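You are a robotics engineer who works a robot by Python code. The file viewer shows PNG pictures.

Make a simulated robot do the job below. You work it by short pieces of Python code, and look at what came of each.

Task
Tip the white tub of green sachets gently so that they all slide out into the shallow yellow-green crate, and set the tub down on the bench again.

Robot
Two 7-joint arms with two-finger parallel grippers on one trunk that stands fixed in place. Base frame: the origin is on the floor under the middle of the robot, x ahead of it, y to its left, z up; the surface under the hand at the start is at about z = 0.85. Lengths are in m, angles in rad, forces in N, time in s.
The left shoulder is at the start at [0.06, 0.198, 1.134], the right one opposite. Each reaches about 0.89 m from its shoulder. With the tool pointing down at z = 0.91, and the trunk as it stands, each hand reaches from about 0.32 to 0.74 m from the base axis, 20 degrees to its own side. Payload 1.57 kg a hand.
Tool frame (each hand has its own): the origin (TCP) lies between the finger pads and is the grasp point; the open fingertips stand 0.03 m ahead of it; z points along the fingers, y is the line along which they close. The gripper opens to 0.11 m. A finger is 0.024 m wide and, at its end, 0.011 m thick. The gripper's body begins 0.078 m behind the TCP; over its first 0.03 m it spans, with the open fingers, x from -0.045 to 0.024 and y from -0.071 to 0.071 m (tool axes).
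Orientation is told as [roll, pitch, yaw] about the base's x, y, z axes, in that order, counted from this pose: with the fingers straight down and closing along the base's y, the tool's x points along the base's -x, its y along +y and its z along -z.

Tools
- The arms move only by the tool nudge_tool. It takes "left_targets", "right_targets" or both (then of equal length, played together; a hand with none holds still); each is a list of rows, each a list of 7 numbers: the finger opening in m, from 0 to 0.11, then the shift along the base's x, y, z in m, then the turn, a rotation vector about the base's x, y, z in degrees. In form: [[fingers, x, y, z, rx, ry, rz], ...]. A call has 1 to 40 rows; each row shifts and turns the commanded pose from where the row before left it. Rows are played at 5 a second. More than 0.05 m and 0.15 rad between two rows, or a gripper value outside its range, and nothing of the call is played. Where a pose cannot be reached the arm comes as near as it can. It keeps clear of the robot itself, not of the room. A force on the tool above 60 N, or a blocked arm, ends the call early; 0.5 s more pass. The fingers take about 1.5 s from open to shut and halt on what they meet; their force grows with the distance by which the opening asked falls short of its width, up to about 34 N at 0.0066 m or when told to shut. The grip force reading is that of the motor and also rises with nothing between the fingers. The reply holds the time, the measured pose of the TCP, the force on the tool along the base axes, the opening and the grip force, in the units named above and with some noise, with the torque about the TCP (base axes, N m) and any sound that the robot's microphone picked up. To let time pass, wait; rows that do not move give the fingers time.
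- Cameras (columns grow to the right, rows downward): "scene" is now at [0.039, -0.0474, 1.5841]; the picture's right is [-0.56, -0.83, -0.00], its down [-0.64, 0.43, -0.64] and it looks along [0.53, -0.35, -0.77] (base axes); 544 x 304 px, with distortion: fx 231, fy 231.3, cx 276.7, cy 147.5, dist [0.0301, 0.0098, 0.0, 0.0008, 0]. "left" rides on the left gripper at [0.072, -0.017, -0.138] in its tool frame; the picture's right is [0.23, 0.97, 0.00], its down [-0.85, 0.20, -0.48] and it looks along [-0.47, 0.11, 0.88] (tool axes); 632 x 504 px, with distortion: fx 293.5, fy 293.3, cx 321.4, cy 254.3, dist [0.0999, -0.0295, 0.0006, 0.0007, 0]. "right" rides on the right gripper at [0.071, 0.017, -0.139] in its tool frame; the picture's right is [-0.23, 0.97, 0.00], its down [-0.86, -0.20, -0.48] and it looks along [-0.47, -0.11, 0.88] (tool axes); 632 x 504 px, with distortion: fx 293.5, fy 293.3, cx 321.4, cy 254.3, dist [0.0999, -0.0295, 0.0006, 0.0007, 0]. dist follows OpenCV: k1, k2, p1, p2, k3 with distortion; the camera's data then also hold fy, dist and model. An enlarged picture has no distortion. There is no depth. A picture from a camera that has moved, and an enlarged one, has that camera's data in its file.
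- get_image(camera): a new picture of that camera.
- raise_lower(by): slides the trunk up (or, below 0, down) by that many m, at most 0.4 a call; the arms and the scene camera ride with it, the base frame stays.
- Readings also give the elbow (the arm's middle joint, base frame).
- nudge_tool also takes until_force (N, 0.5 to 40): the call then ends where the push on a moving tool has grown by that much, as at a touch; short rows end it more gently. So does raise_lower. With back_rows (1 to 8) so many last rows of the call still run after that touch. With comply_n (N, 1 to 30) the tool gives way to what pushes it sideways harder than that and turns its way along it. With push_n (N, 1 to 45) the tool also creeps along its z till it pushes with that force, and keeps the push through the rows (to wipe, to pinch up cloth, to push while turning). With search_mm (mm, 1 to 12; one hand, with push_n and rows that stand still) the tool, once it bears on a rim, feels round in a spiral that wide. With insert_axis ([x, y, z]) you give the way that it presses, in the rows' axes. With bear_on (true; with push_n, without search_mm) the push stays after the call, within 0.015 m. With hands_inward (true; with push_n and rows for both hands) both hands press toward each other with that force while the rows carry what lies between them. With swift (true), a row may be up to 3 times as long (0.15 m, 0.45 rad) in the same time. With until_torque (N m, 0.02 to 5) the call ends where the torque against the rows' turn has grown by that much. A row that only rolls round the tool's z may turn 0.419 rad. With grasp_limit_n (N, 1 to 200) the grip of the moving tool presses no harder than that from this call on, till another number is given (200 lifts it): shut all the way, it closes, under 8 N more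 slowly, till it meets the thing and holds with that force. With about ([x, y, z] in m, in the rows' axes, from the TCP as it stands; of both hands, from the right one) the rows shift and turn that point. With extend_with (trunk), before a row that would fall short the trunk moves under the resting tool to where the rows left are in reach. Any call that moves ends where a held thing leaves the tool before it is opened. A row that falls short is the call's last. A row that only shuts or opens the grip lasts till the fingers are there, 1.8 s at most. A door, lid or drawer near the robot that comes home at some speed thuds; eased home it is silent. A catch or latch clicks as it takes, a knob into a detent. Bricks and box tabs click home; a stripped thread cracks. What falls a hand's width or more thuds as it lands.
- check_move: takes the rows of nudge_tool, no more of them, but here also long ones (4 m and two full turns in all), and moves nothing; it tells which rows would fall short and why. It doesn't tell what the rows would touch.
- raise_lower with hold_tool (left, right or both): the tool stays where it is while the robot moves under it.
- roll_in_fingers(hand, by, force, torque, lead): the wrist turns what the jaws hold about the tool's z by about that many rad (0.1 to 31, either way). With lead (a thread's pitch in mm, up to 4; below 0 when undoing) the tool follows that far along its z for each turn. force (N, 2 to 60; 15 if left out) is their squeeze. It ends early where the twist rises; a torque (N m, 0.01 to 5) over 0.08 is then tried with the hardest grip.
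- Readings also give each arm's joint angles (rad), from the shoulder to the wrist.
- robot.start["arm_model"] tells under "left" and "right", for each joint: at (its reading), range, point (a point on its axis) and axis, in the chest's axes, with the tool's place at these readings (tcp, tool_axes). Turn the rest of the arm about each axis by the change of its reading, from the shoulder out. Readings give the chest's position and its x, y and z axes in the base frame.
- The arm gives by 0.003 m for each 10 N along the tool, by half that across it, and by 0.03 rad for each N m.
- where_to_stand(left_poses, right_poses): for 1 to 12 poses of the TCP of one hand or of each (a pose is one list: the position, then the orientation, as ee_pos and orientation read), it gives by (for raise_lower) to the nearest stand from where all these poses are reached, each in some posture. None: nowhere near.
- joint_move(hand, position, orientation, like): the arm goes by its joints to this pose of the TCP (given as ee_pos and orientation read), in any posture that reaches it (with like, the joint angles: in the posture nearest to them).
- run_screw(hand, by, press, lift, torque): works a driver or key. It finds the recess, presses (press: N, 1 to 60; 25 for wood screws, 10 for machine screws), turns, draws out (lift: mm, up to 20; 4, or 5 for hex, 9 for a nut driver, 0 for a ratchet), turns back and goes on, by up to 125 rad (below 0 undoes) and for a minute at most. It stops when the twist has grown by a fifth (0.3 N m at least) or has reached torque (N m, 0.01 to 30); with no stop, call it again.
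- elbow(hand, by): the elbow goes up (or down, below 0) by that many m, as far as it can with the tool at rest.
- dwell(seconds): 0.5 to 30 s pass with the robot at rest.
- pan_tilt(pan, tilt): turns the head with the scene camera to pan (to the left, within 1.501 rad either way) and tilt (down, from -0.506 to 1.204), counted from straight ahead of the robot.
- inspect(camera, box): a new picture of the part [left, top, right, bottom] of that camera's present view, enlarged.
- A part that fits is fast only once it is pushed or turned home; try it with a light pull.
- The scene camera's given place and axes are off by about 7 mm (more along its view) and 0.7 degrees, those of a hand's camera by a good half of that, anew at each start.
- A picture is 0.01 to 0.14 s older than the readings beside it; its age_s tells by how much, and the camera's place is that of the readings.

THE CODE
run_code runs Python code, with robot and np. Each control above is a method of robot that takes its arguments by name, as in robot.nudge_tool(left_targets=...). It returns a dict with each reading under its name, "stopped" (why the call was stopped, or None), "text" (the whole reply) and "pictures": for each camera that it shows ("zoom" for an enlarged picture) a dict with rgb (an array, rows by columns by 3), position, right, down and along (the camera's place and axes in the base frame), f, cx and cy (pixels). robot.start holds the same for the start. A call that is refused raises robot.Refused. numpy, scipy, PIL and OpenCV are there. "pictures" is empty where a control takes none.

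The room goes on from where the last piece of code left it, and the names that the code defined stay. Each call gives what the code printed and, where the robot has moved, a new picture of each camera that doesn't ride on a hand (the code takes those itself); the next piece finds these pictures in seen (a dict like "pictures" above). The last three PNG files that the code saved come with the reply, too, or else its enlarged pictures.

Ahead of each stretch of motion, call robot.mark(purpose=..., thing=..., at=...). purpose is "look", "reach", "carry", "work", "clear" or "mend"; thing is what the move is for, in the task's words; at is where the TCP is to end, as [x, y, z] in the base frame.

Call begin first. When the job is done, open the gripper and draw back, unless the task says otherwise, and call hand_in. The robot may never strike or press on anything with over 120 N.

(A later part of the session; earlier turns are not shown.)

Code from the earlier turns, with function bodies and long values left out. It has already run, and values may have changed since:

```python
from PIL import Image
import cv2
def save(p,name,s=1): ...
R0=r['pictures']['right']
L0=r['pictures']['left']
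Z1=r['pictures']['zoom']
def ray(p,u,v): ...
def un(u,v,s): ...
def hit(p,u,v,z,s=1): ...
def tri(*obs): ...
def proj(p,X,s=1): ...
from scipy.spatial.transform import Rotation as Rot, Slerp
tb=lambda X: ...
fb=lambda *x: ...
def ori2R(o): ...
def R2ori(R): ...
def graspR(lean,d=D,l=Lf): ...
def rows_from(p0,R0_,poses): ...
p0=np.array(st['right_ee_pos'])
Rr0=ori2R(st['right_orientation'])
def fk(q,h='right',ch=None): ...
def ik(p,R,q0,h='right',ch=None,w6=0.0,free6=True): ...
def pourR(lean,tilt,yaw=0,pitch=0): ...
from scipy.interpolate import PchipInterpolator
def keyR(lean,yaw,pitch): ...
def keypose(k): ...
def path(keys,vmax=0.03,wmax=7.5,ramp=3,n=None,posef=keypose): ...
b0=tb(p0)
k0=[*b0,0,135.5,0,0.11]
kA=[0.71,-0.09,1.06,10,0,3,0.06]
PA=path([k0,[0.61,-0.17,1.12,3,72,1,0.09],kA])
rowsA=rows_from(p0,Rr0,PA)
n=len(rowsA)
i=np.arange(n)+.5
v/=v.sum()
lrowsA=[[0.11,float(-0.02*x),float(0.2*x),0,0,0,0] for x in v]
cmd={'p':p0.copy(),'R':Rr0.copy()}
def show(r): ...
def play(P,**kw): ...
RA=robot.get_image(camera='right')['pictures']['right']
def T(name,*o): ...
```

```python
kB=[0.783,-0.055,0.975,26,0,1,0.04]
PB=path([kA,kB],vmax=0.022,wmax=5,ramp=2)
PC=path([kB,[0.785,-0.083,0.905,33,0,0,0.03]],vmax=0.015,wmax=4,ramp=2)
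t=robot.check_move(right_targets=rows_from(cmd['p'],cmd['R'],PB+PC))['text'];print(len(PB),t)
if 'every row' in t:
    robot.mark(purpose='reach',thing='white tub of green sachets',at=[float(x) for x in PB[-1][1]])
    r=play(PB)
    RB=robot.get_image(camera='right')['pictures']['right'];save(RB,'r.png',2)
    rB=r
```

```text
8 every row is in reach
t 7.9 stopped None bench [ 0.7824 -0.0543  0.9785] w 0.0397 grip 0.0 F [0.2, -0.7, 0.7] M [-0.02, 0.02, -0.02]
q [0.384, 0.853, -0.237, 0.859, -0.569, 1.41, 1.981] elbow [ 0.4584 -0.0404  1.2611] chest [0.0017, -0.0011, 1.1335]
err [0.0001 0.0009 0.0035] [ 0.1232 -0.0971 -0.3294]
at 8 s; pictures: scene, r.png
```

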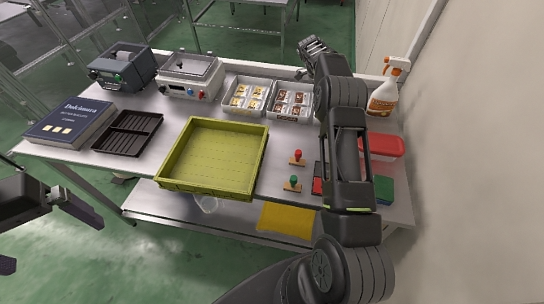

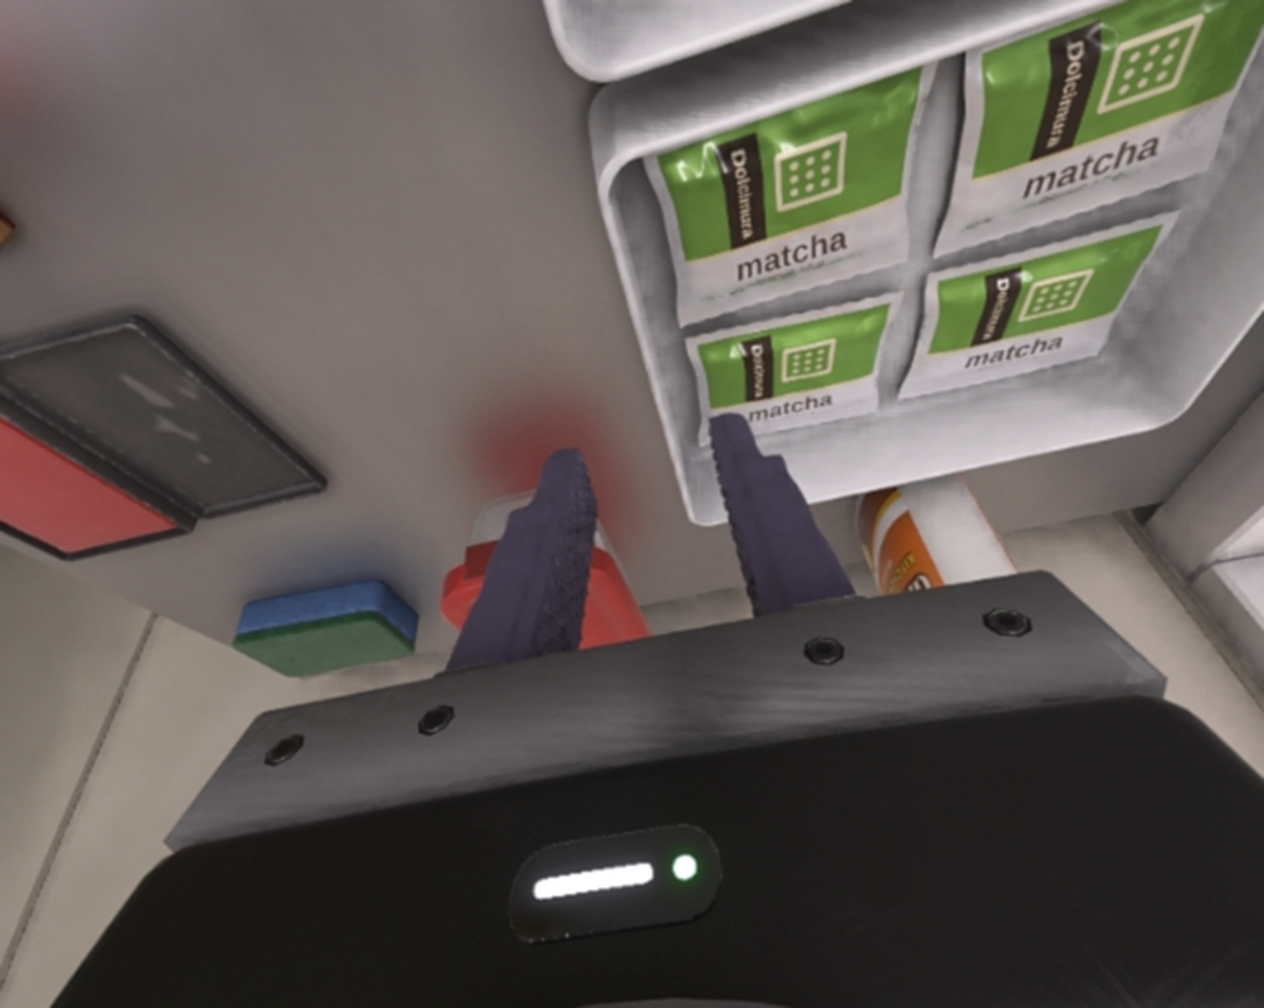

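```python
T('sachet NL',(RB,811,172,2),(RA,899,78,2))
T('sachet NR',(RB,808,359,2),(RA,892,269,2))
T('sachet FR',(RB,1056,294,2),(RA,1101,207,2))
T('ink far right',(RB,327,487,2),(RA,463,404,2))
T('ink far left',(RB,135,314,2),(RA,368,212,2))
T('ink near right',(RB,68,560,2),(RA,232,468,2))
T('rim near right',(RB,700,523,2),(RA,797,429,2))
T('rim near left',(RB,611,167,2),(RA,767,14,2))
T('rim far right',(RB,1177,416,2),(RA,1226,320,2))
for z in (.9,.905,.91,.915,.92):
    print(z,'A',[tb(hit(RA,u,v,z,2))[:2] for u,v in [(762,50),(789,405),(830,425),(1200,329),(1255,260)]])
    print(z,'B',[tb(hit(RB,u,v,z,2))[:2] for u,v in [(605,205),(688,505),(830,499),(1150,428),(1255,320),(700,132),(1100,9)]])
# fingertip check
Rt=ori2R(rB['right_orientation']);pt=np.array(rB['right_ee_pos'])
im=np.array(Image.fromarray(RB['rgb']).resize((632*4,504*4),Image.LANCZOS))
for sy in (-1,1):
    for sx in (-1,0,1):
        for zz in (0.03,0.0):
            u=proj(RB,pt+Rt@np.array([sx*0.012,sy*0.0199,zz]),4)[0]
            cv2.circle(im,tuple(int(x) for x in u),4,(255,255,0) if zz else (0,255,255),-1)
Image.fromarray(im[600:1400,800:1900]).save('c.png')
```

```text
sachet NL [ 0.8545 -0.0441  0.864 ] [0.0014, 0.0014]
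sachet NR [ 0.8556 -0.1262  0.8648] [0.0011, 0.0011]
sachet FR [ 0.9564 -0.1237  0.8669] [0.0011, 0.0011]
ink far right [ 0.6042 -0.1422  0.8569] [0.0011, 0.0011]
ink far left [ 0.6011 -0.0375  0.8514] [0.0002, 0.0002]
ink near right [ 0.4656 -0.1426  0.867 ] [0.0006, 0.0006]
rim near right [ 0.7913 -0.1881  0.8991] [0.001, 0.001]
rim near left [ 0.7902 -0.008   0.8985] [0.0018, 0.0018]
rim far right [ 1.0138 -0.1888  0.8959] [0.0013, 0.0013]
0.9 A [array([ 0.7856, -0.0165]), array([ 0.7868, -0.1703]), array([ 0.8087, -0.1898]), array([ 0.9963, -0.1873]), array([ 1.0101, -0.1563])]
0.9 B [array([ 0.7875, -0.0175]), array([ 0.7885, -0.1696]), array([ 0.8591, -0.1913]), array([ 1.0021, -0.1887]), array([ 1.0127, -0.1313]), array([ 0.8164, -0.0066]), array([ 0.9127, -0.008 ])]
0.905 A [array([ 0.7845, -0.0162]), array([ 0.7855, -0.1673]), array([ 0.8071, -0.1864]), array([ 0.9914, -0.184 ]), array([ 1.005 , -0.1535])]
0.905 B [array([ 0.7877, -0.015 ]), array([ 0.7888, -0.1627]), array([ 0.8573, -0.1837]), array([ 0.9961, -0.1812]), array([ 1.0064, -0.1255]), array([ 0.8158, -0.0044]), array([ 0.9093, -0.0057])]
0.91 A [array([ 0.7833, -0.0158]), array([ 0.7843, -0.1642]), array([ 0.8055, -0.183 ]), array([ 0.9865, -0.1807]), array([ 0.9999, -0.1507])]
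0.91 B [array([ 0.788 , -0.0125]), array([ 0.7891, -0.1557]), array([ 0.8555, -0.1761]), array([ 0.9901, -0.1737]), array([ 1.0001, -0.1197]), array([ 0.8153, -0.0022]), array([ 0.906 , -0.0035])]
0.915 A [array([ 0.7821, -0.0155]), array([ 0.7831, -0.1612]), array([ 0.8039, -0.1796]), array([ 0.9816, -0.1773]), array([ 0.9947, -0.1479])]
0.915 B [array([ 0.7883, -0.01  ]), array([ 0.7893, -0.1487]), array([ 0.8537, -0.1685]), array([ 0.9842, -0.1662]), array([ 0.9938, -0.1138]), array([ 0.8147, -0.    ]), array([ 0.9026, -0.0012])]
0.92 A [array([ 0.7809, -0.0151]), array([ 0.7819, -0.1581]), array([ 0.8023, -0.1762]), array([ 0.9768, -0.174 ]), array([ 0.9896, -0.1451])]
0.92 B [array([ 0.7886, -0.0074]), array([ 0.7896, -0.1418]), array([ 0.8519, -0.1609]), array([ 0.9782, -0.1586]), array([ 0.9875, -0.108 ]), array([0.8142, 0.0022]), array([0.8992, 0.001 ])]
at 8 s; pictures: c.png
```

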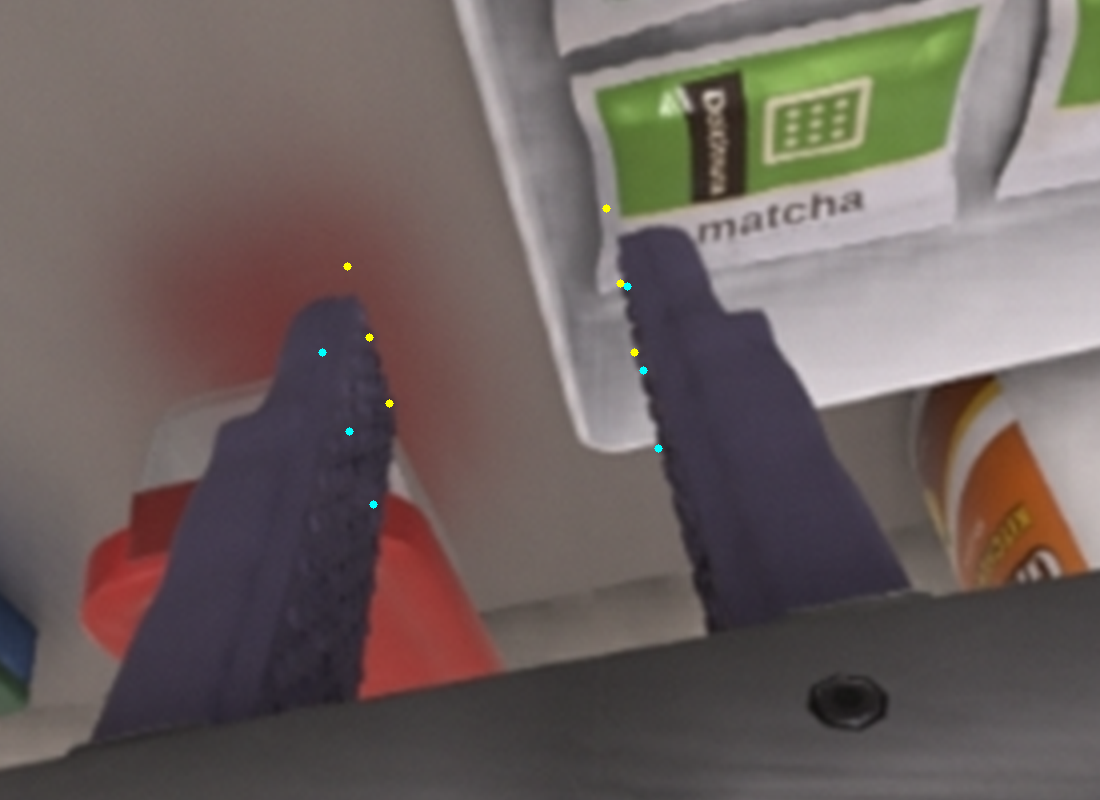

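```python
kG=[0.788,-0.083,0.893,33,0,0,0.028]
PC=path([kB,[0.787,-0.07,0.925,32,0,0,0.03],kG],vmax=0.015,wmax=4,ramp=2)
t=robot.check_move(right_targets=rows_from(cmd['p'],cmd['R'],PC))['text'];print(len(PC),t)
if 'every row' in t:
    robot.mark(purpose='reach',thing='white tub of green sachets',at=[float(x) for x in PC[-1][1]])
    r=play(PC)
    RC=robot.get_image(camera='right')['pictures']['right'];save(RC,'r.png',2)
    rC=r
```

```text
8 every row is in reach
t 9.9 stopped None bench [ 0.7857 -0.0841  0.892 ] w 0.0298 grip 0.0 F [0.0, -0.7, 0.0] M [0.01, 0.02, 0.0]
q [0.429, 1.038, -0.297, 0.806, -0.616, 1.333, 2.025] elbow [ 0.4791 -0.0268  1.212 ] chest [0.0018, -0.0012, 1.1334]
err [-0.0024  0.0009 -0.001 ] [ 0.3992  0.0743 -0.2223]
at 10 s; pictures: scene, r.png
```

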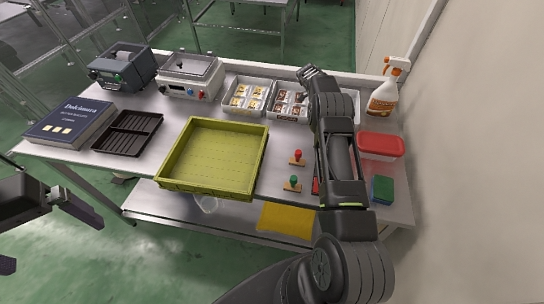

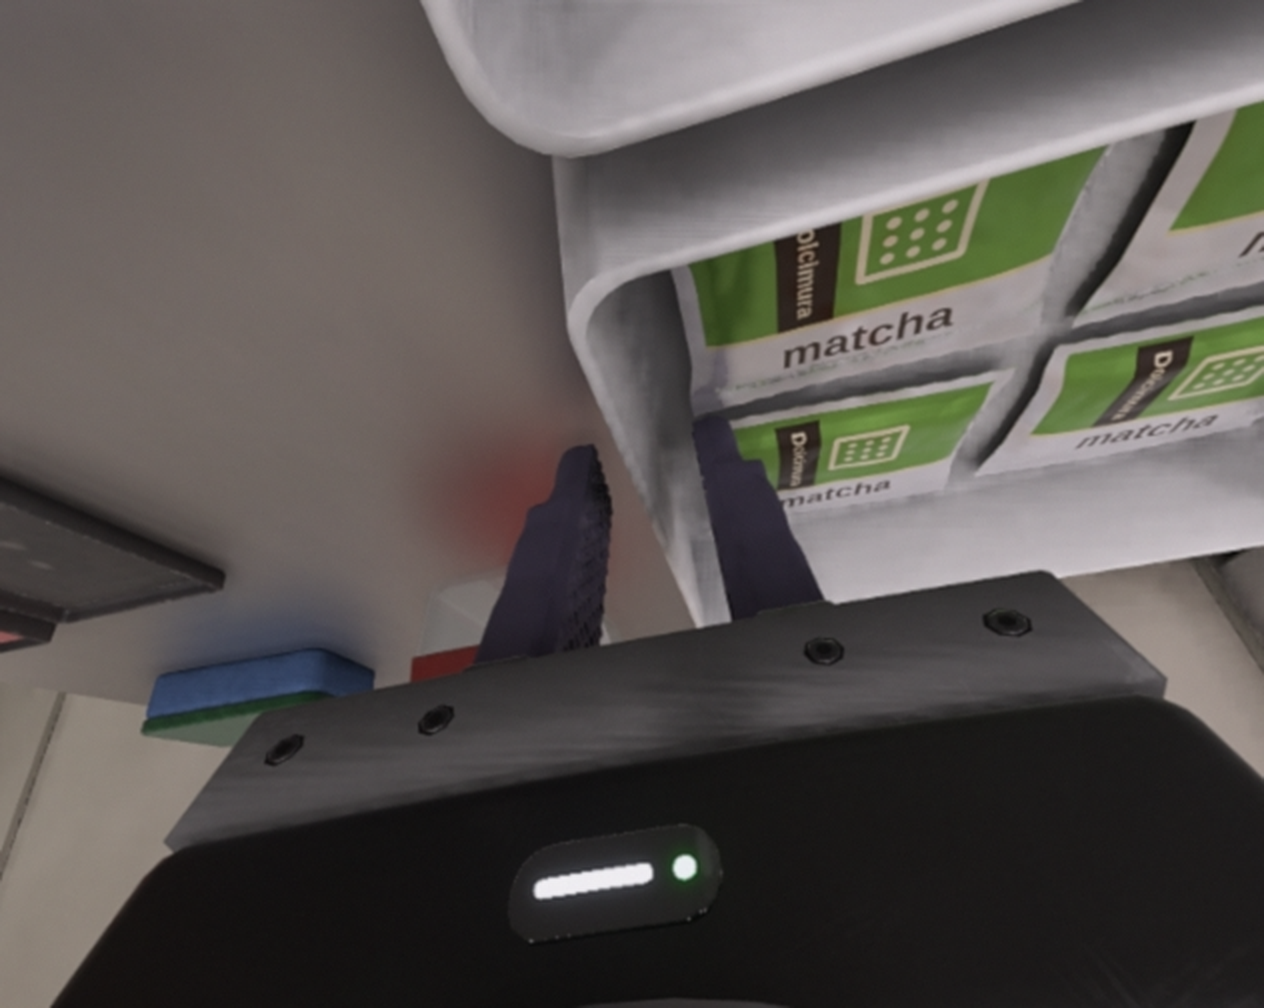

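```python
robot.mark(purpose='reach',thing='white tub of green sachets',at=[float(x) for x in cmd['p']])
r=play([(0.0,cmd['p'],cmd['R'])]); rG=r
RG=robot.get_image(camera='right')['pictures']['right'];save(RG,'g.png',1)
kG0=kG[:6]+[0.0]
kL=[0.778,-0.083,0.965,33,0,2.5,0.0]
PL=path([kG0,[0.786,-0.083,0.925,33,0,1.5,0],kL],vmax=0.012,wmax=3,ramp=3)
t=robot.check_move(right_targets=rows_from(cmd['p'],cmd['R'],PL))['text'];print(len(PL),t)
if 'every row' in t and r['right_gripper_force']>20 and r['right_width']<0.006:
    robot.mark(purpose='carry',thing='white tub of green sachets',at=[float(x) for x in PL[-1][1]])
    r=play(PL); rL=r
    RL=robot.get_image(camera='right')['pictures']['right'];save(RL,'r.png',2)
```

```text
t 10.9 stopped None bench [ 0.7869 -0.0836  0.893 ] w 0.0024 grip 33.9 F [-0.3, 0.8, 0.1] M [-0.12, -0.04, 0.05]
q [0.429, 1.038, -0.297, 0.805, -0.616, 1.333, 2.023] elbow [ 0.4791 -0.0268  1.212 ] chest [0.0018, -0.0012, 1.1334]
err [-0.0012  0.0003 -0.    ] [ 0.0951  0.1773 -0.0721]
10 every row is in reach
t 13.3 stopped None bench [ 0.7772 -0.0817  0.964 ] w 0.0026 grip 34.1 F [0.7, 0.6, -2.4] M [0.14, 0.09, 0.01]
q [0.342, 0.848, -0.33, 0.969, -0.639, 1.346, 2.039] elbow [ 0.4548 -0.0336  1.2691] chest [0.0018, -0.0013, 1.1334]
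err [ 0.0004  0.0015 -0.001 ] [ 0.3735  0.1646 -0.0637]
at 13 s; pictures: scene, g.png, r.png
```

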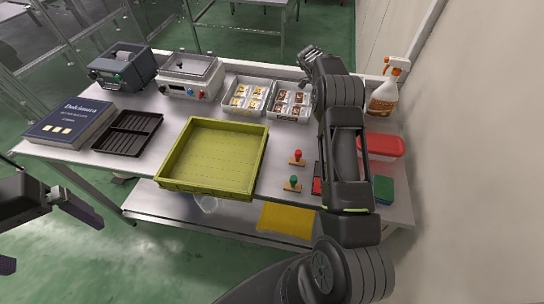

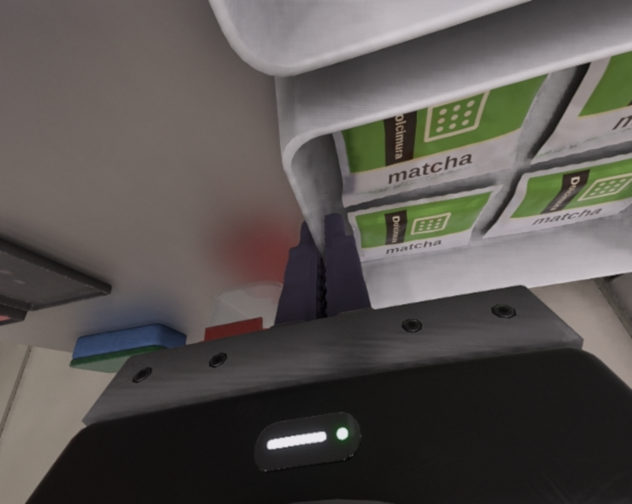

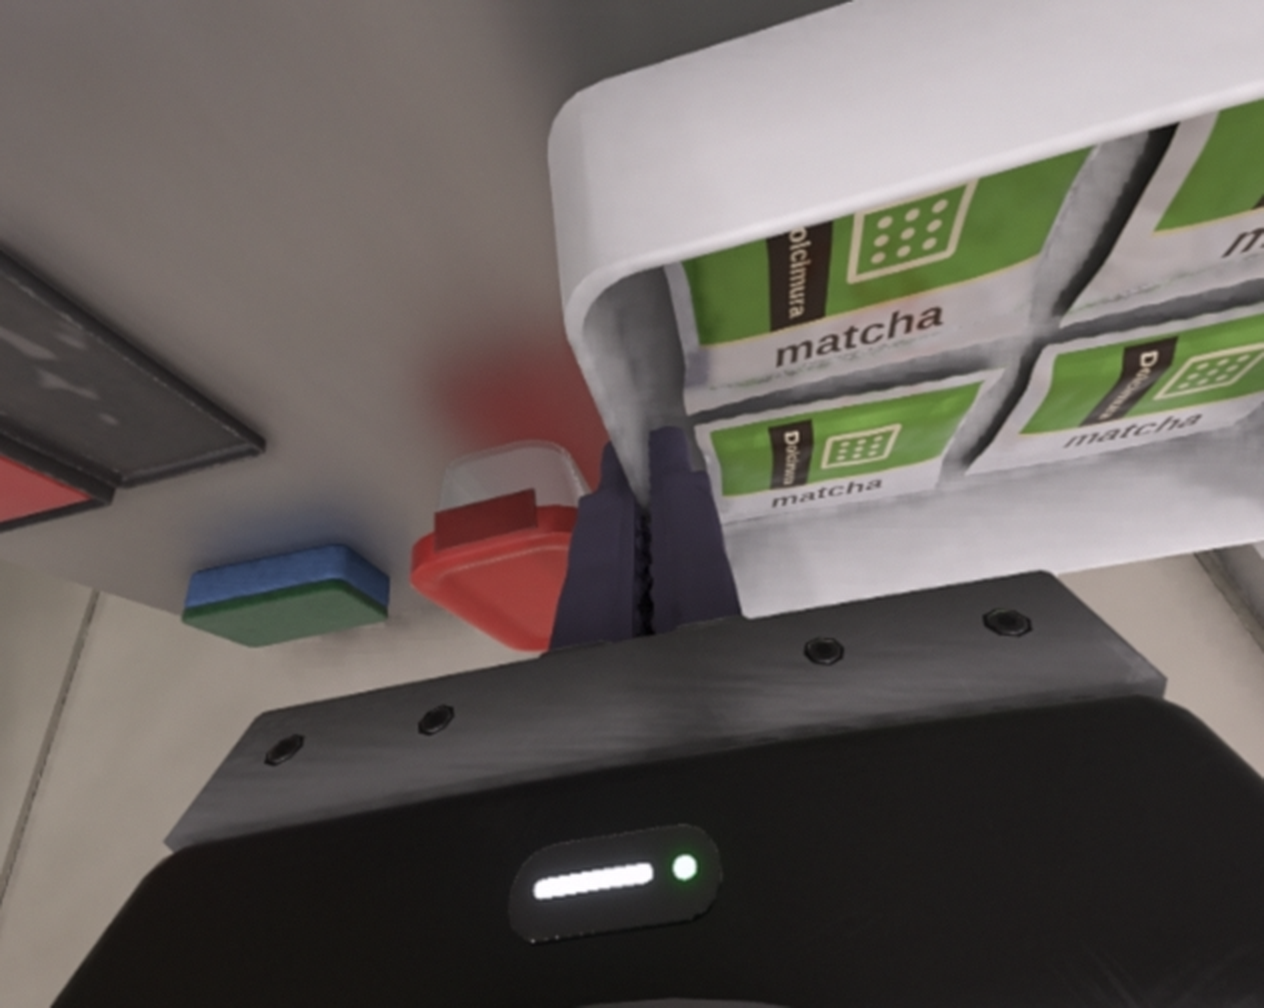

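```python
pG=np.array(rG['right_ee_pos']);RGm=ori2R(rG['right_orientation'])
tp=np.array([fb(d,l,z) for d in np.linspace(0.786,1.015,12) for l in np.linspace(-0.191,-0.005,10) for z in (0.85,0.90)])
tubT=(tp-pG)@RGm
def obst(b):
    d,l=b[:,0],b[:,1];h=np.full(len(b),0.85)
    h[(d>0.775)&(d<1.03)&(l>0.003)&(l<0.45)]=0.90
    c,s=np.cos(np.radians(2.2)),np.sin(np.radians(2.2))
    u=(d-0.541)*c+(l-0.33)*s;v=-(d-0.541)*s+(l-0.33)*c
    h[(abs(u)<0.168)&(abs(v)<0.178)]=0.908
    h[(abs(u)<0.132)&(abs(v)<0.142)]=0.86
    h[(d>0.44)&(d<0.62)&(abs(l-0.027)<0.03)]=0.925
    h[(d>0.63)&(d<0.76)&(l<-0.16)]=0.925
    h[(d>0.89)&(l<-0.22)]=1.15
    h[(d>1.05)]=0.93
    return h
def clear(P):
    out=[]
    for w,p,R in P:
        b=tb(tubT@R.T+p);out.append((b[:,2]-obst(b)).min())
    return np.array(out)
K=lambda d,l,z,t,yaw=2,pitch=1.5:[d,l,z,33-t,yaw,pitch,0.0]
kC=K(0.428,0.33,1.008,33)
carry=[kL,K(0.72,-0.05,0.993,2,3,2.5),K(0.62,0.03,1.012,7,6,2.5),K(0.52,0.14,1.02,13,7,2.5),K(0.45,0.26,1.017,23,4,2),kC]
PK=path(carry,vmax=0.032,wmax=4,ramp=4);print(len(PK),clear(PK))
pour=[kC,K(0.427,0.36,1.002,55),K(0.426,0.372,1.001,72),K(0.426,0.372,0.995,90),K(0.427,0.355,0.996,105),K(0.427,0.345,1.008,118),K(0.427,0.355,1.035,130)]
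PP=path(pour,vmax=0.02,wmax=7,ramp=2);print(len(PP),clear(PP))
print([tb(p-0.243*R[:,2]) for w,p,R in PP[-6:]])
print(robot.check_move(right_targets=rows_from(cmd['p'],cmd['R'],PK+PP))['text'])
```

```text
22 [0.0736 0.0328 0.0111 0.0194 0.0607 0.0666 0.0704 0.0724 0.0399 0.0382
 0.0337 0.0309 0.029  0.064  0.0567 0.0415 0.0297 0.0314 0.0633 0.0578
 0.0545 0.0534]
16 [0.0508 0.0435 0.0356 0.0301 0.0269 0.0257 0.0256 0.0251 0.0268 0.0276
 0.0294 0.0347 0.0467 0.0642 0.0823 0.0883]
[array([0.4326, 0.1303, 1.0808]), array([0.4338, 0.1144, 1.0551]), array([0.4347, 0.104 , 1.0338]), array([0.4355, 0.1042, 1.0162]), array([0.436 , 0.1109, 1.0075]), array([0.4362, 0.114 , 1.0054])]
every row is in reach
at 13 s; pictures: scene
```

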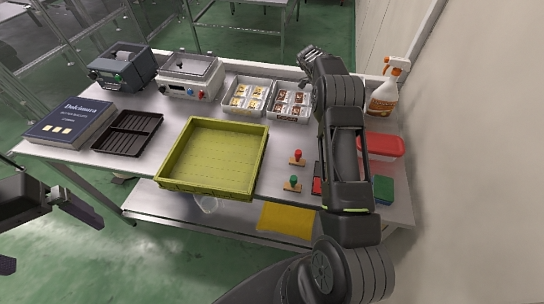

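```python
carry=[kL,K(0.76,-0.07,0.988,1,1,3),K(0.71,-0.035,1.004,3,3,2.5),K(0.62,0.04,1.017,7,6,2.5),K(0.52,0.15,1.023,13,7,2.5),K(0.45,0.265,1.02,22,4,2),kC]
PK=path(carry,vmax=0.032,wmax=4,ramp=4);print(len(PK),clear(PK))
t=robot.check_move(right_targets=rows_from(cmd['p'],cmd['R'],PK+PP))['text'];print(t)
if 'every row' in t and clear(PK).min()>0.02:
    robot.mark(purpose='carry',thing='white tub of green sachets',at=[float(x) for x in PK[-1][1]])
    r=play(PK); rK=r
    RK=robot.get_image(camera='right')['pictures']['right'];save(RK,'r.png',2)
    ZK=robot.inspect(camera='scene',box=[140,85,300,215])['pictures']['zoom'];save(ZK,'z.png',2)
```

```text
23 [0.0749 0.0438 0.0488 0.0588 0.0664 0.0713 0.0747 0.0765 0.049  0.0419
 0.0391 0.0349 0.0335 0.0722 0.0623 0.0538 0.0394 0.0324 0.0724 0.064
 0.0581 0.0546 0.0534]
every row is in reach
t 18.9 stopped None bench [0.4262 0.331  1.0063] w 0.0026 grip 33.9 F [0.5, -0.3, -0.8] M [0.12, 0.13, -0.01]
q [-0.412, 0.602, -0.105, 1.599, -0.339, 1.07, 2.833] elbow [0.322  0.0309 1.3811] chest [0.0015, -0.0004, 1.1343]
err [-0.0006  0.002  -0.0017] [0.0465 0.0491 0.0581]
at 19 s; pictures: scene, r.png, z.png
```

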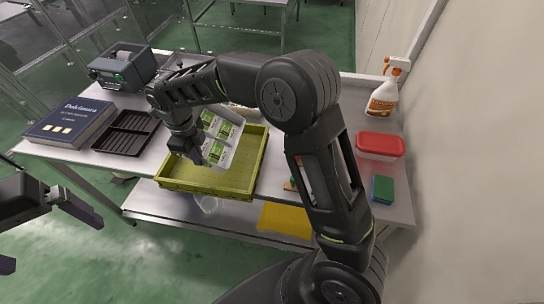

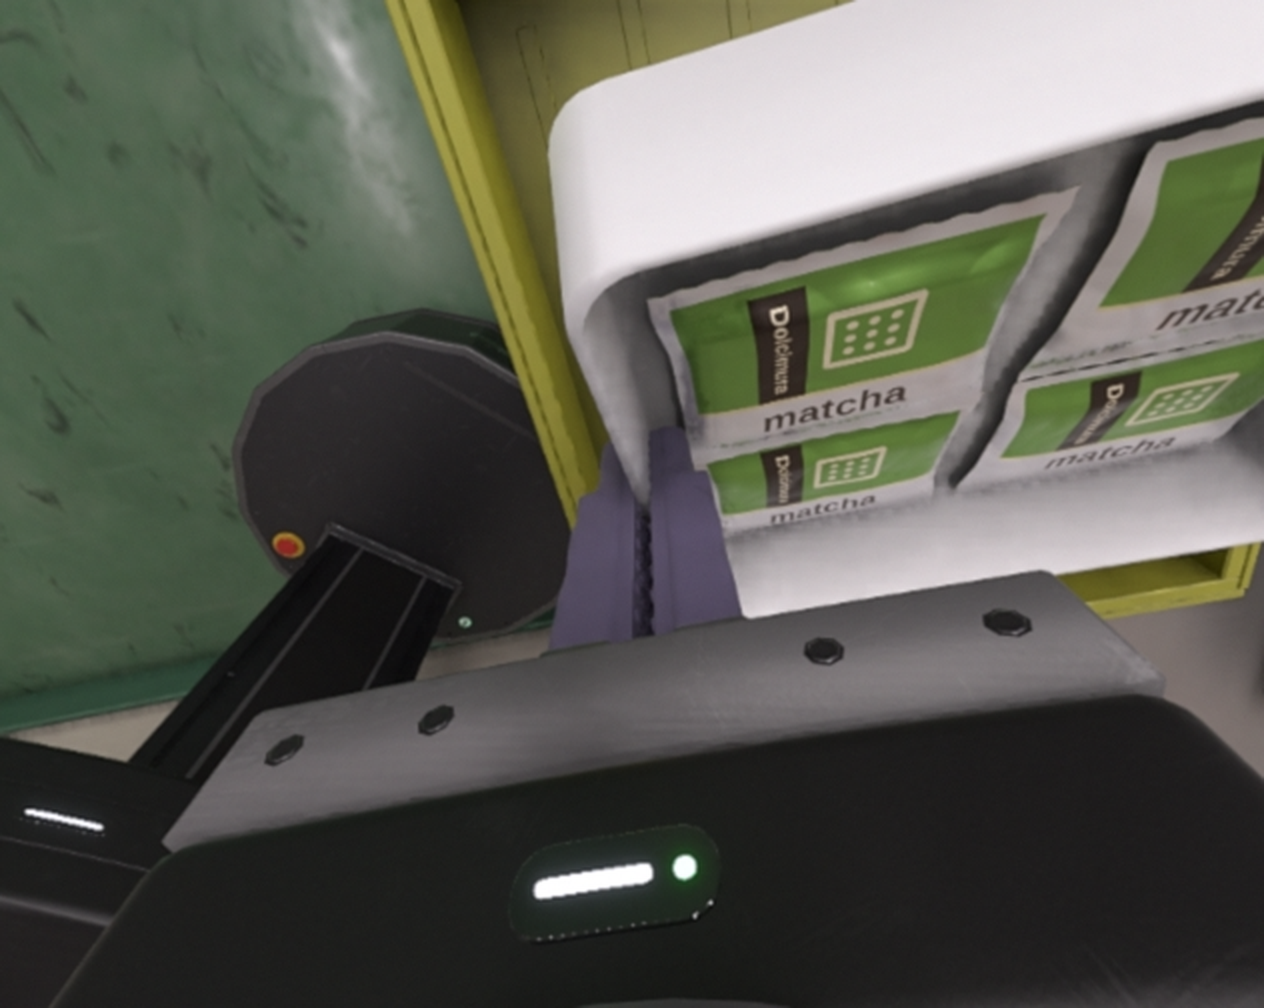

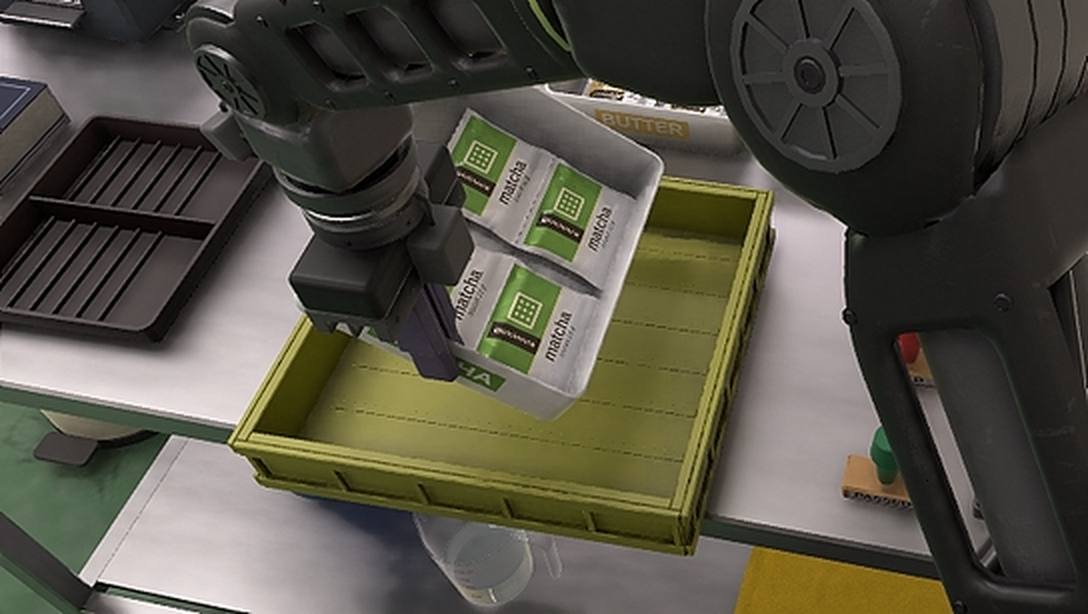

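```python
T('far right top',(RK,1244,596,2),(L0,69,485,2))
for z in (.895,.905,.915):
    print(z,[tb(hit(RK,u,v,z,2))[:2] for u,v in [(387,5),(570,520),(412,5),(1244,596),(1222,579)]])
    print(z,'L',[tb(hit(L0,u,v,z,2))[:2] for u,v in [(385,231),(69,485),(672,594),(390,258),(95,490)]])
```

```text
far right top [0.6874 0.1715 0.9128] [0.0015, 0.0015]
0.895 [array([0.3731, 0.4609]), array([0.3811, 0.2683]), array([0.3808, 0.4596]), array([0.7041, 0.1552]), array([0.6913, 0.1685])]
0.895 L [array([0.3905, 0.1562]), array([0.71  , 0.1693]), array([0.3783, 0.4945]), array([0.3987, 0.169 ]), array([0.6982, 0.1813])]
0.905 [array([0.3757, 0.4585]), array([0.3834, 0.2736]), array([0.383 , 0.4572]), array([0.6934, 0.165 ]), array([0.6811, 0.1777])]
0.905 L [array([0.3868, 0.1576]), array([0.6986, 0.1704]), array([0.375 , 0.4878]), array([0.3949, 0.1701]), array([0.6872, 0.1821])]
0.915 [array([0.3782, 0.4561]), array([0.3856, 0.2789]), array([0.3853, 0.4549]), array([0.6828, 0.1748]), array([0.671, 0.187])]
0.915 L [array([0.3831, 0.1591]), array([0.6872, 0.1715]), array([0.3716, 0.4811]), array([0.391 , 0.1712]), array([0.6761, 0.1829])]
at 19 s; pictures: none, as the robot has not moved
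```

```python
kE=K(0.419,0.355,1.03,128,2,1.5)
pour=[kC,K(0.419,0.36,1.003,55),K(0.417,0.372,1.002,72),K(0.417,0.372,0.996,90),K(0.418,0.355,0.997,105),K(0.418,0.346,1.008,118),kE]
PP=path(pour,vmax=0.009,wmax=3.3,ramp=3);print(len(PP),clear(PP))
t=robot.check_move(right_targets=rows_from(cmd['p'],cmd['R'],PP))['text'];print(t)
if 'every row' in t:
    robot.mark(purpose='work',thing='white tub of green sachets',at=[float(x) for x in PP[-1][1]])
    r=play(PP); rP=r; print(r['text'])
    RP=robot.get_image(camera='right')['pictures']['right'];save(RP,'r.png',2)
    ZP=robot.inspect(camera='scene',box=[140,85,300,215])['pictures']['zoom'];save(ZP,'z.png',2)
```

```text
32 [0.0526 0.0502 0.0465 0.0424 0.0388 0.0356 0.0329 0.0307 0.0291 0.0279
 0.0271 0.0267 0.0266 0.0266 0.0263 0.0261 0.0262 0.0271 0.0286 0.0285
 0.0289 0.0297 0.0309 0.0329 0.0365 0.0416 0.0477 0.055  0.0647 0.0739
 0.0794 0.0812]
every row is in reach
t 26.3 stopped None bench [0.4174 0.3559 1.0305] w 0.0026 grip 34.4 F [-0.7, -0.2, -0.6] M [0.02, 0.09, 0.0]
q [1.386, 1.588, 1.239, 2.251, -0.853, -0.117, 1.948] elbow [ 0.4408 -0.2224  1.0162] chest [0.0007, -0.0016, 1.1334]
err [-0.0005  0.0018  0.0005] [-0.3113  0.3057 -0.1847]
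time_s: 26.3
left_ee_pos: [0.3691, 0.1995, 1.1717]
left_orientation: [-0.002, 0.002, -0.001]
left_contact_force: [-0.5, -0.6, -0.9]
left_moment: [0.01, 0.03, -0.01]
left_width: 0.1098
left_gripper_force: 0.0
left_joint angles: [-2.007, 0.482, -2.04, 1.96, 0.082, 1.389, -0.093]
left_elbow: [0.0334, 0.1713, 1.4405]
right_ee_pos: [0.5464, -0.0482, 1.0305]
right_orientation: [2.825, 1.487, 0.493]
right_contact_force: [-0.7, -0.2, -0.6]
right_moment: [0.02, 0.09, 0.0]
right_width: 0.0026
right_gripper_force: 34.4
right_joint angles: [1.386, 1.588, 1.239, 2.251, -0.853, -0.117, 1.948]
right_elbow: [0.1503, -0.4703, 1.0162]
right joints allow a turn about the tool's z of: [3.491, -5.934]
trunk travel left (down, up): [-0.582, 0.008]
chest position: [0.0007, -0.0016, 1.1334]
chest axes: [[1.0, 0.0, -0.0011], [0.0, 1.0, 0.0006], [0.0011, -0.0006, 1.0]]
head pan, tilt: [-0.592, 0.88]
at 26 s; pictures: scene, r.png, z.png
```

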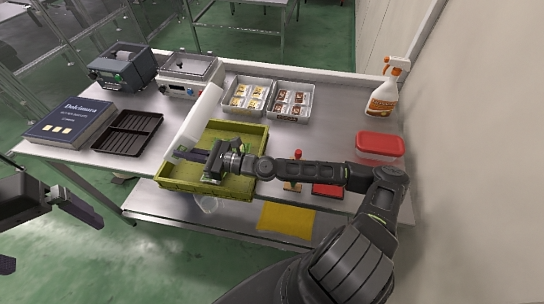

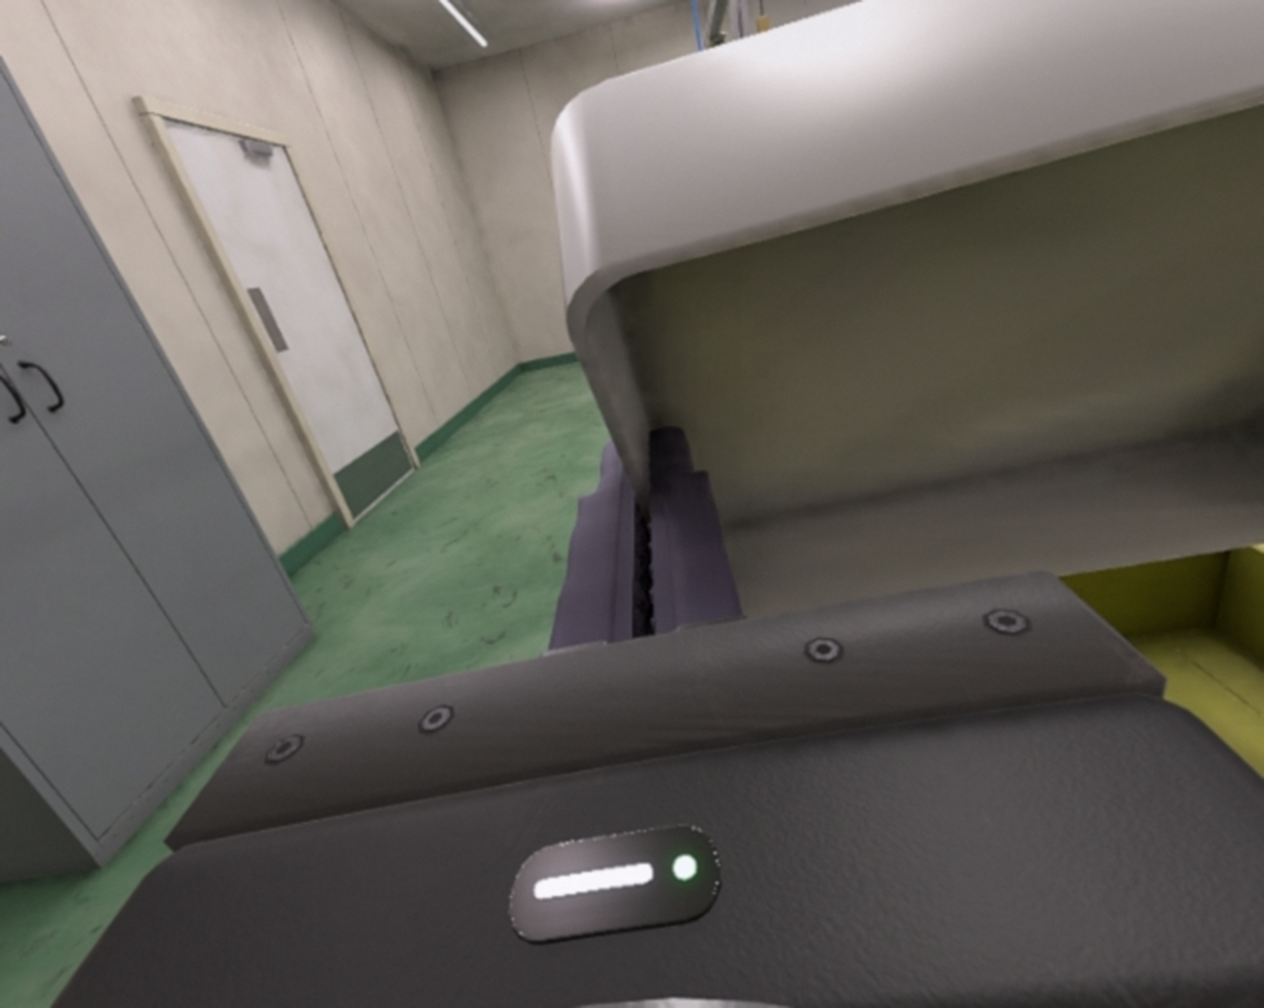

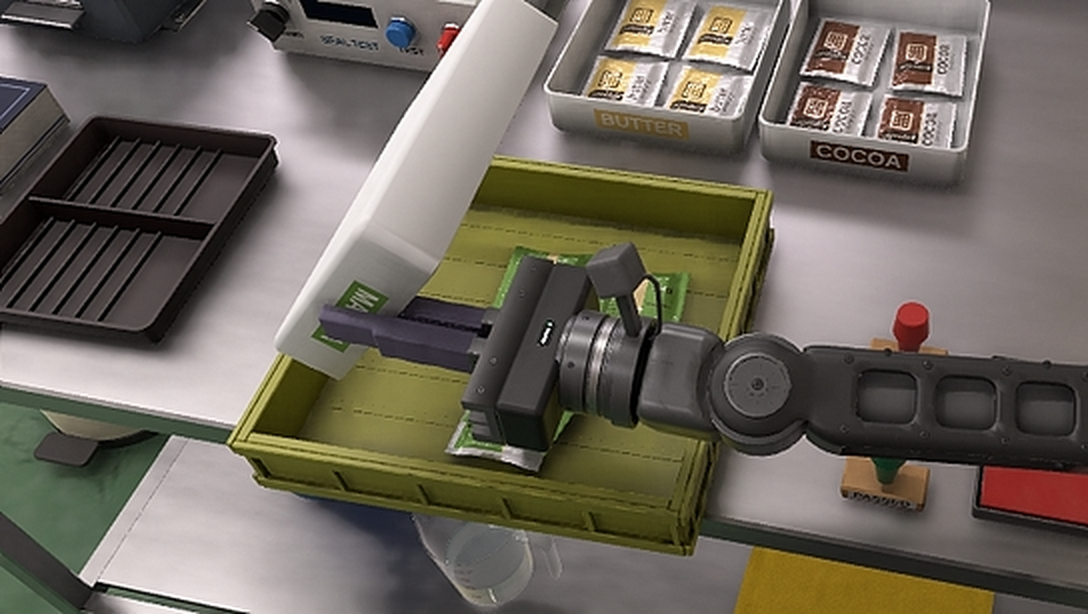

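```python
kH=K(0.787,-0.086,0.912,0,0,0.7)
back=[kE,K(0.43,0.33,1.056,97),K(0.48,0.24,1.06,57,5),K(0.58,0.10,1.042,23,6,2),K(0.70,-0.03,1.008,6,3,2.5),K(0.765,-0.078,0.98,1,0.5,2),K(0.785,-0.086,0.945,0,0,1.2),kH]
PR=path(back,vmax=0.028,wmax=6.5,ramp=5);print(len(PR),clear(PR))
t=robot.check_move(right_targets=rows_from(cmd['p'],cmd['R'],PR))['text'];print(t)
if 'every row' in t and clear(PR).min()>0.015:
    robot.mark(purpose='carry',thing='white tub',at=[float(x) for x in PR[-1][1]])
    r=play(PR); rH=r
    RH=robot.get_image(camera='right')['pictures']['right'];save(RH,'r.png',2)
    ZH=robot.inspect(camera='scene',box=[140,100,290,215])['pictures']['zoom'];save(ZH,'z.png',2)
```

```text
35 [0.0812 0.0815 0.0822 0.0833 0.0851 0.087  0.0884 0.0892 0.088  0.0439
 0.0426 0.0426 0.0432 0.0455 0.0417 0.058  0.0834 0.0646 0.0336 0.0353
 0.0434 0.0548 0.0805 0.0827 0.0812 0.0766 0.0701 0.0624 0.0184 0.0812
 0.0621 0.0436 0.0299 0.0216 0.0189]
every row is in reach
t 33.8 stopped None bench [ 0.786  -0.0857  0.913 ] w 0.0026 grip 34.3 F [0.5, 1.3, -0.9] M [0.13, 0.12, 0.0]
q [0.415, 0.986, -0.291, 0.846, -0.635, 1.34, 2.028] elbow [ 0.4719 -0.0329  1.2247] chest [0.0026, -0.0005, 1.1325]
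err [-0.0005  0.0009  0.001 ] [-0.074   0.2542 -0.2606]
at 34 s; pictures: scene, r.png, z.png
```

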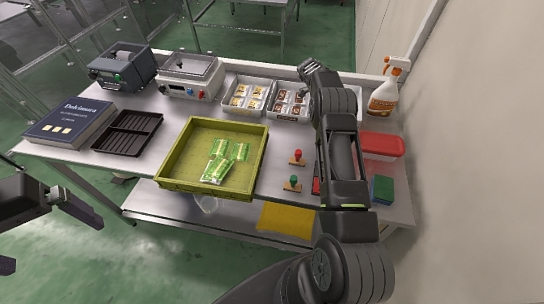

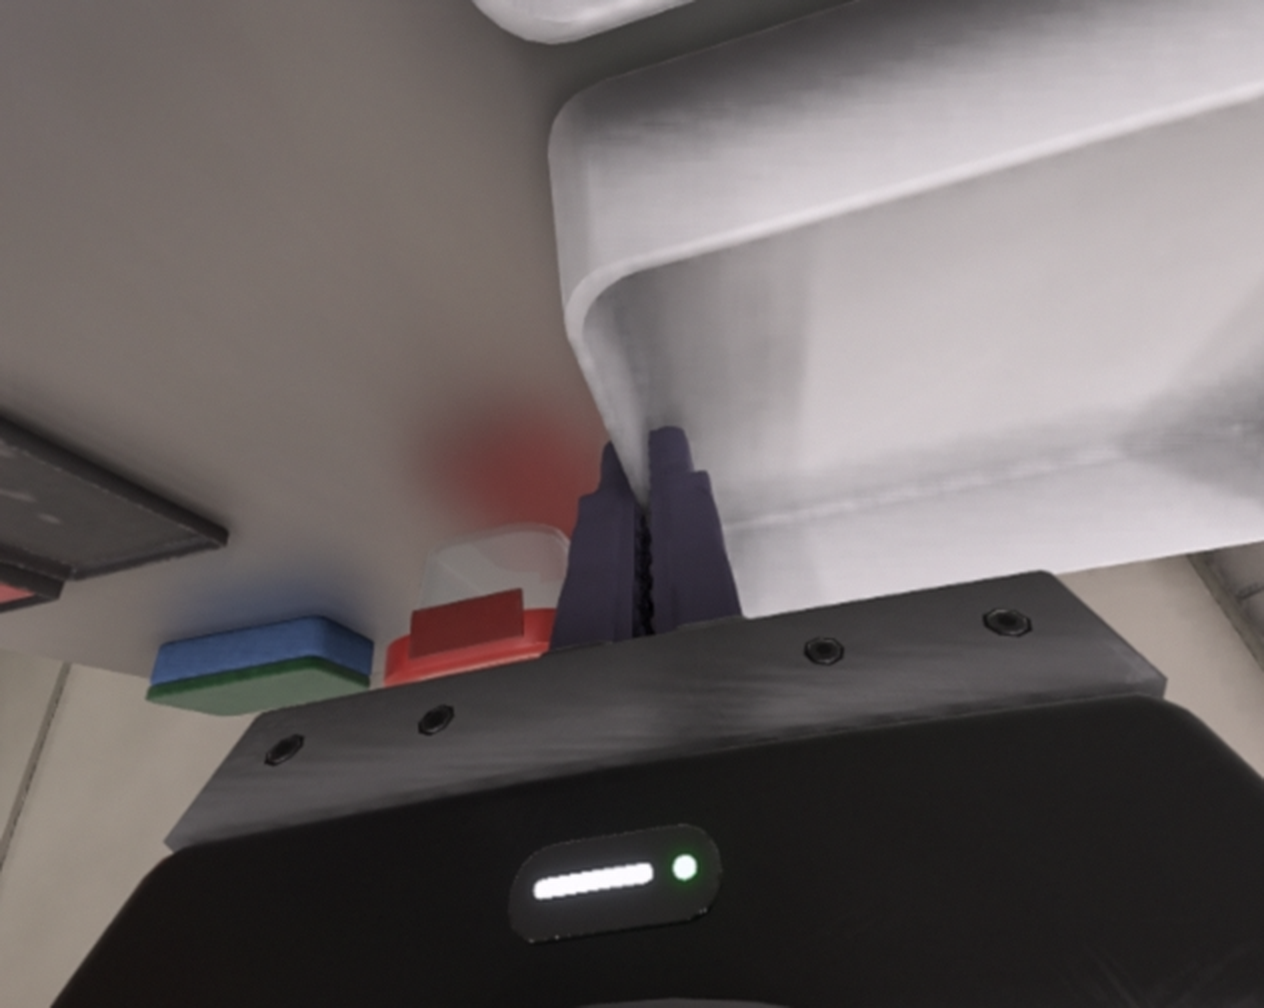

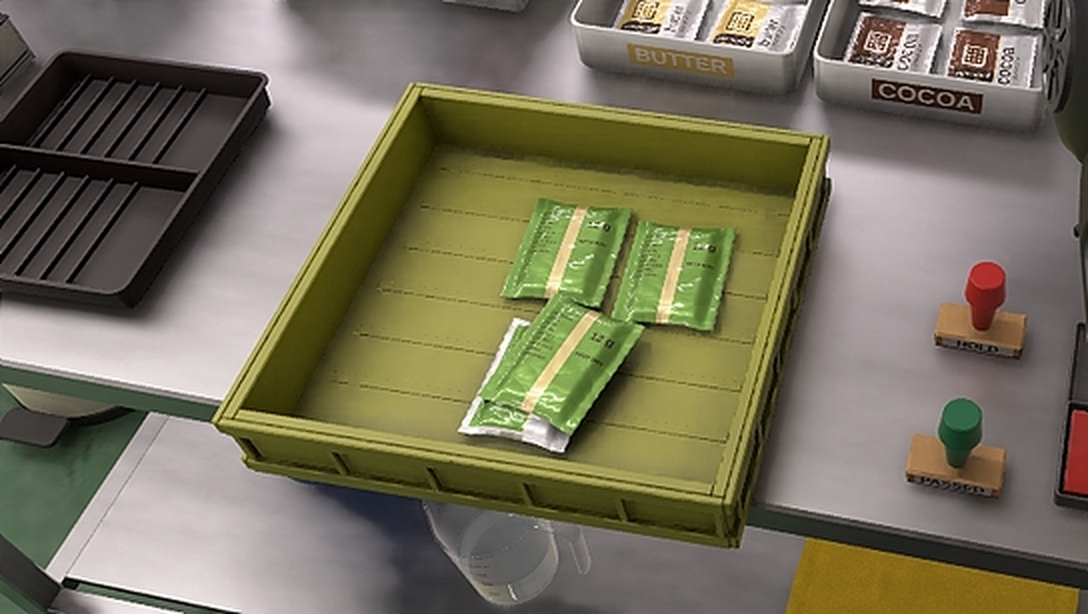

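```python
PD=[keypose(K(0.787,-0.086,z,0,0,0.5)) for z in (0.908,0.9035,0.899,0.896,0.894,0.8925,0.891)]
robot.mark(purpose='carry',thing='white tub',at=[float(x) for x in PD[-1][1]])
r=play(PD,until_force=4); rD=r
RD=robot.get_image(camera='right')['pictures']['right'];save(RD,'r.png',1)
```

```text
t 36.0 stopped stopped in row 7 (right hand): the force on the tool changed by as much as was asked; the commanded pose now lies on the row's line, as far along as the tool got bench [ 0.7855 -0.0857  0.8927] w 0.0026 grip 34.5 F [0.3, -1.4, 0.9] M [0.24, -0.05, -0.01]
q [0.426, 1.019, -0.293, 0.84, -0.63, 1.312, 2.04] elbow [ 0.476  -0.0311  1.2141] chest [0.0024, -0.0003, 1.1325]
err [0. 0. 0.] [0. 0. 0.]
at 36 s; pictures: scene, r.png
```

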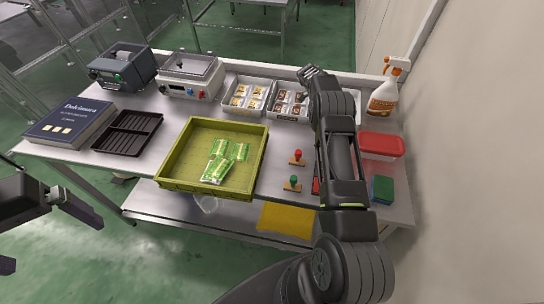

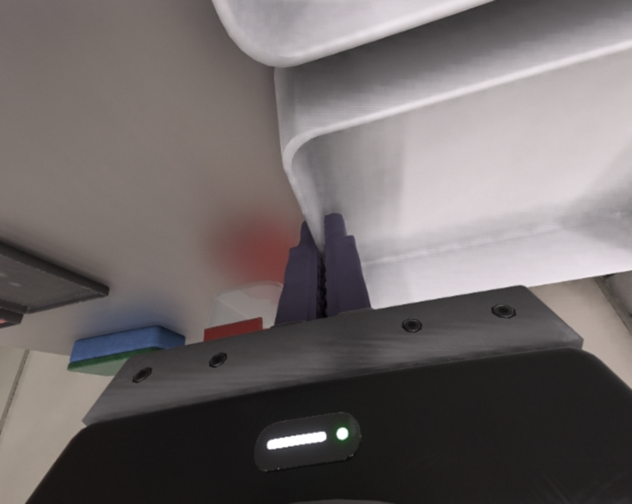

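```python
b=tb(cmd['p'])
kO=[*b,33,0,0.5,0.04]
PO=path([kO,[0.783,-0.075,0.945,29,0,1,0.045],[0.745,-0.085,1.005,18,0,3,0.07],[0.66,-0.12,1.06,5,0,3,0.11]],vmax=0.028,wmax=5,ramp=3)
t=robot.check_move(right_targets=rows_from(cmd['p'],cmd['R'],PO))['text'];print(len(PO),t)
if 'every row' in t:
    robot.mark(purpose='clear',thing='white tub',at=[float(x) for x in PO[-1][1]])
    r=play([(0.04,cmd['p'],cmd['R'])])
    if r['right_width']>0.03:
        r=play(PO)
    save(robot.get_image(camera='right')['pictures']['right'],'r.png',2)
    save(robot.inspect(camera='scene',box=[260,45,430,210])['pictures']['zoom'],'z.png',2)
    save(robot.get_image(camera='scene')['pictures']['scene'],'s.png',3)
```

```text
12 every row is in reach
t 37.0 stopped None bench [ 0.7859 -0.0858  0.8923] w 0.0405 grip 0.1 F [-0.2, 0.1, 0.2] M [-0.01, -0.04, 0.01]
q [0.428, 1.023, -0.293, 0.834, -0.628, 1.314, 2.039] elbow [ 0.472  -0.0305  1.2104] chest [0.0026, -0.0004, 1.1325]
err [ 0.0002 -0.0004 -0.0004] [ 0.0692  0.0667 -0.0051]
t 39.7 stopped None bench [ 0.6589 -0.1181  1.0608] w 0.1084 grip 0.1 F [0.3, 0.4, -0.1] M [0.0, -0.04, 0.0]
q [0.454, 0.126, -0.227, 1.642, -0.374, 1.134, 1.808] elbow [ 0.328  -0.1519  1.4057] chest [0.0005, -0.0001, 1.1327]
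err [0.0006 0.0021 0.0008] [-0.1304  0.3418  0.3592]
at 40 s; pictures: scene, r.png, z.png, s.png
```

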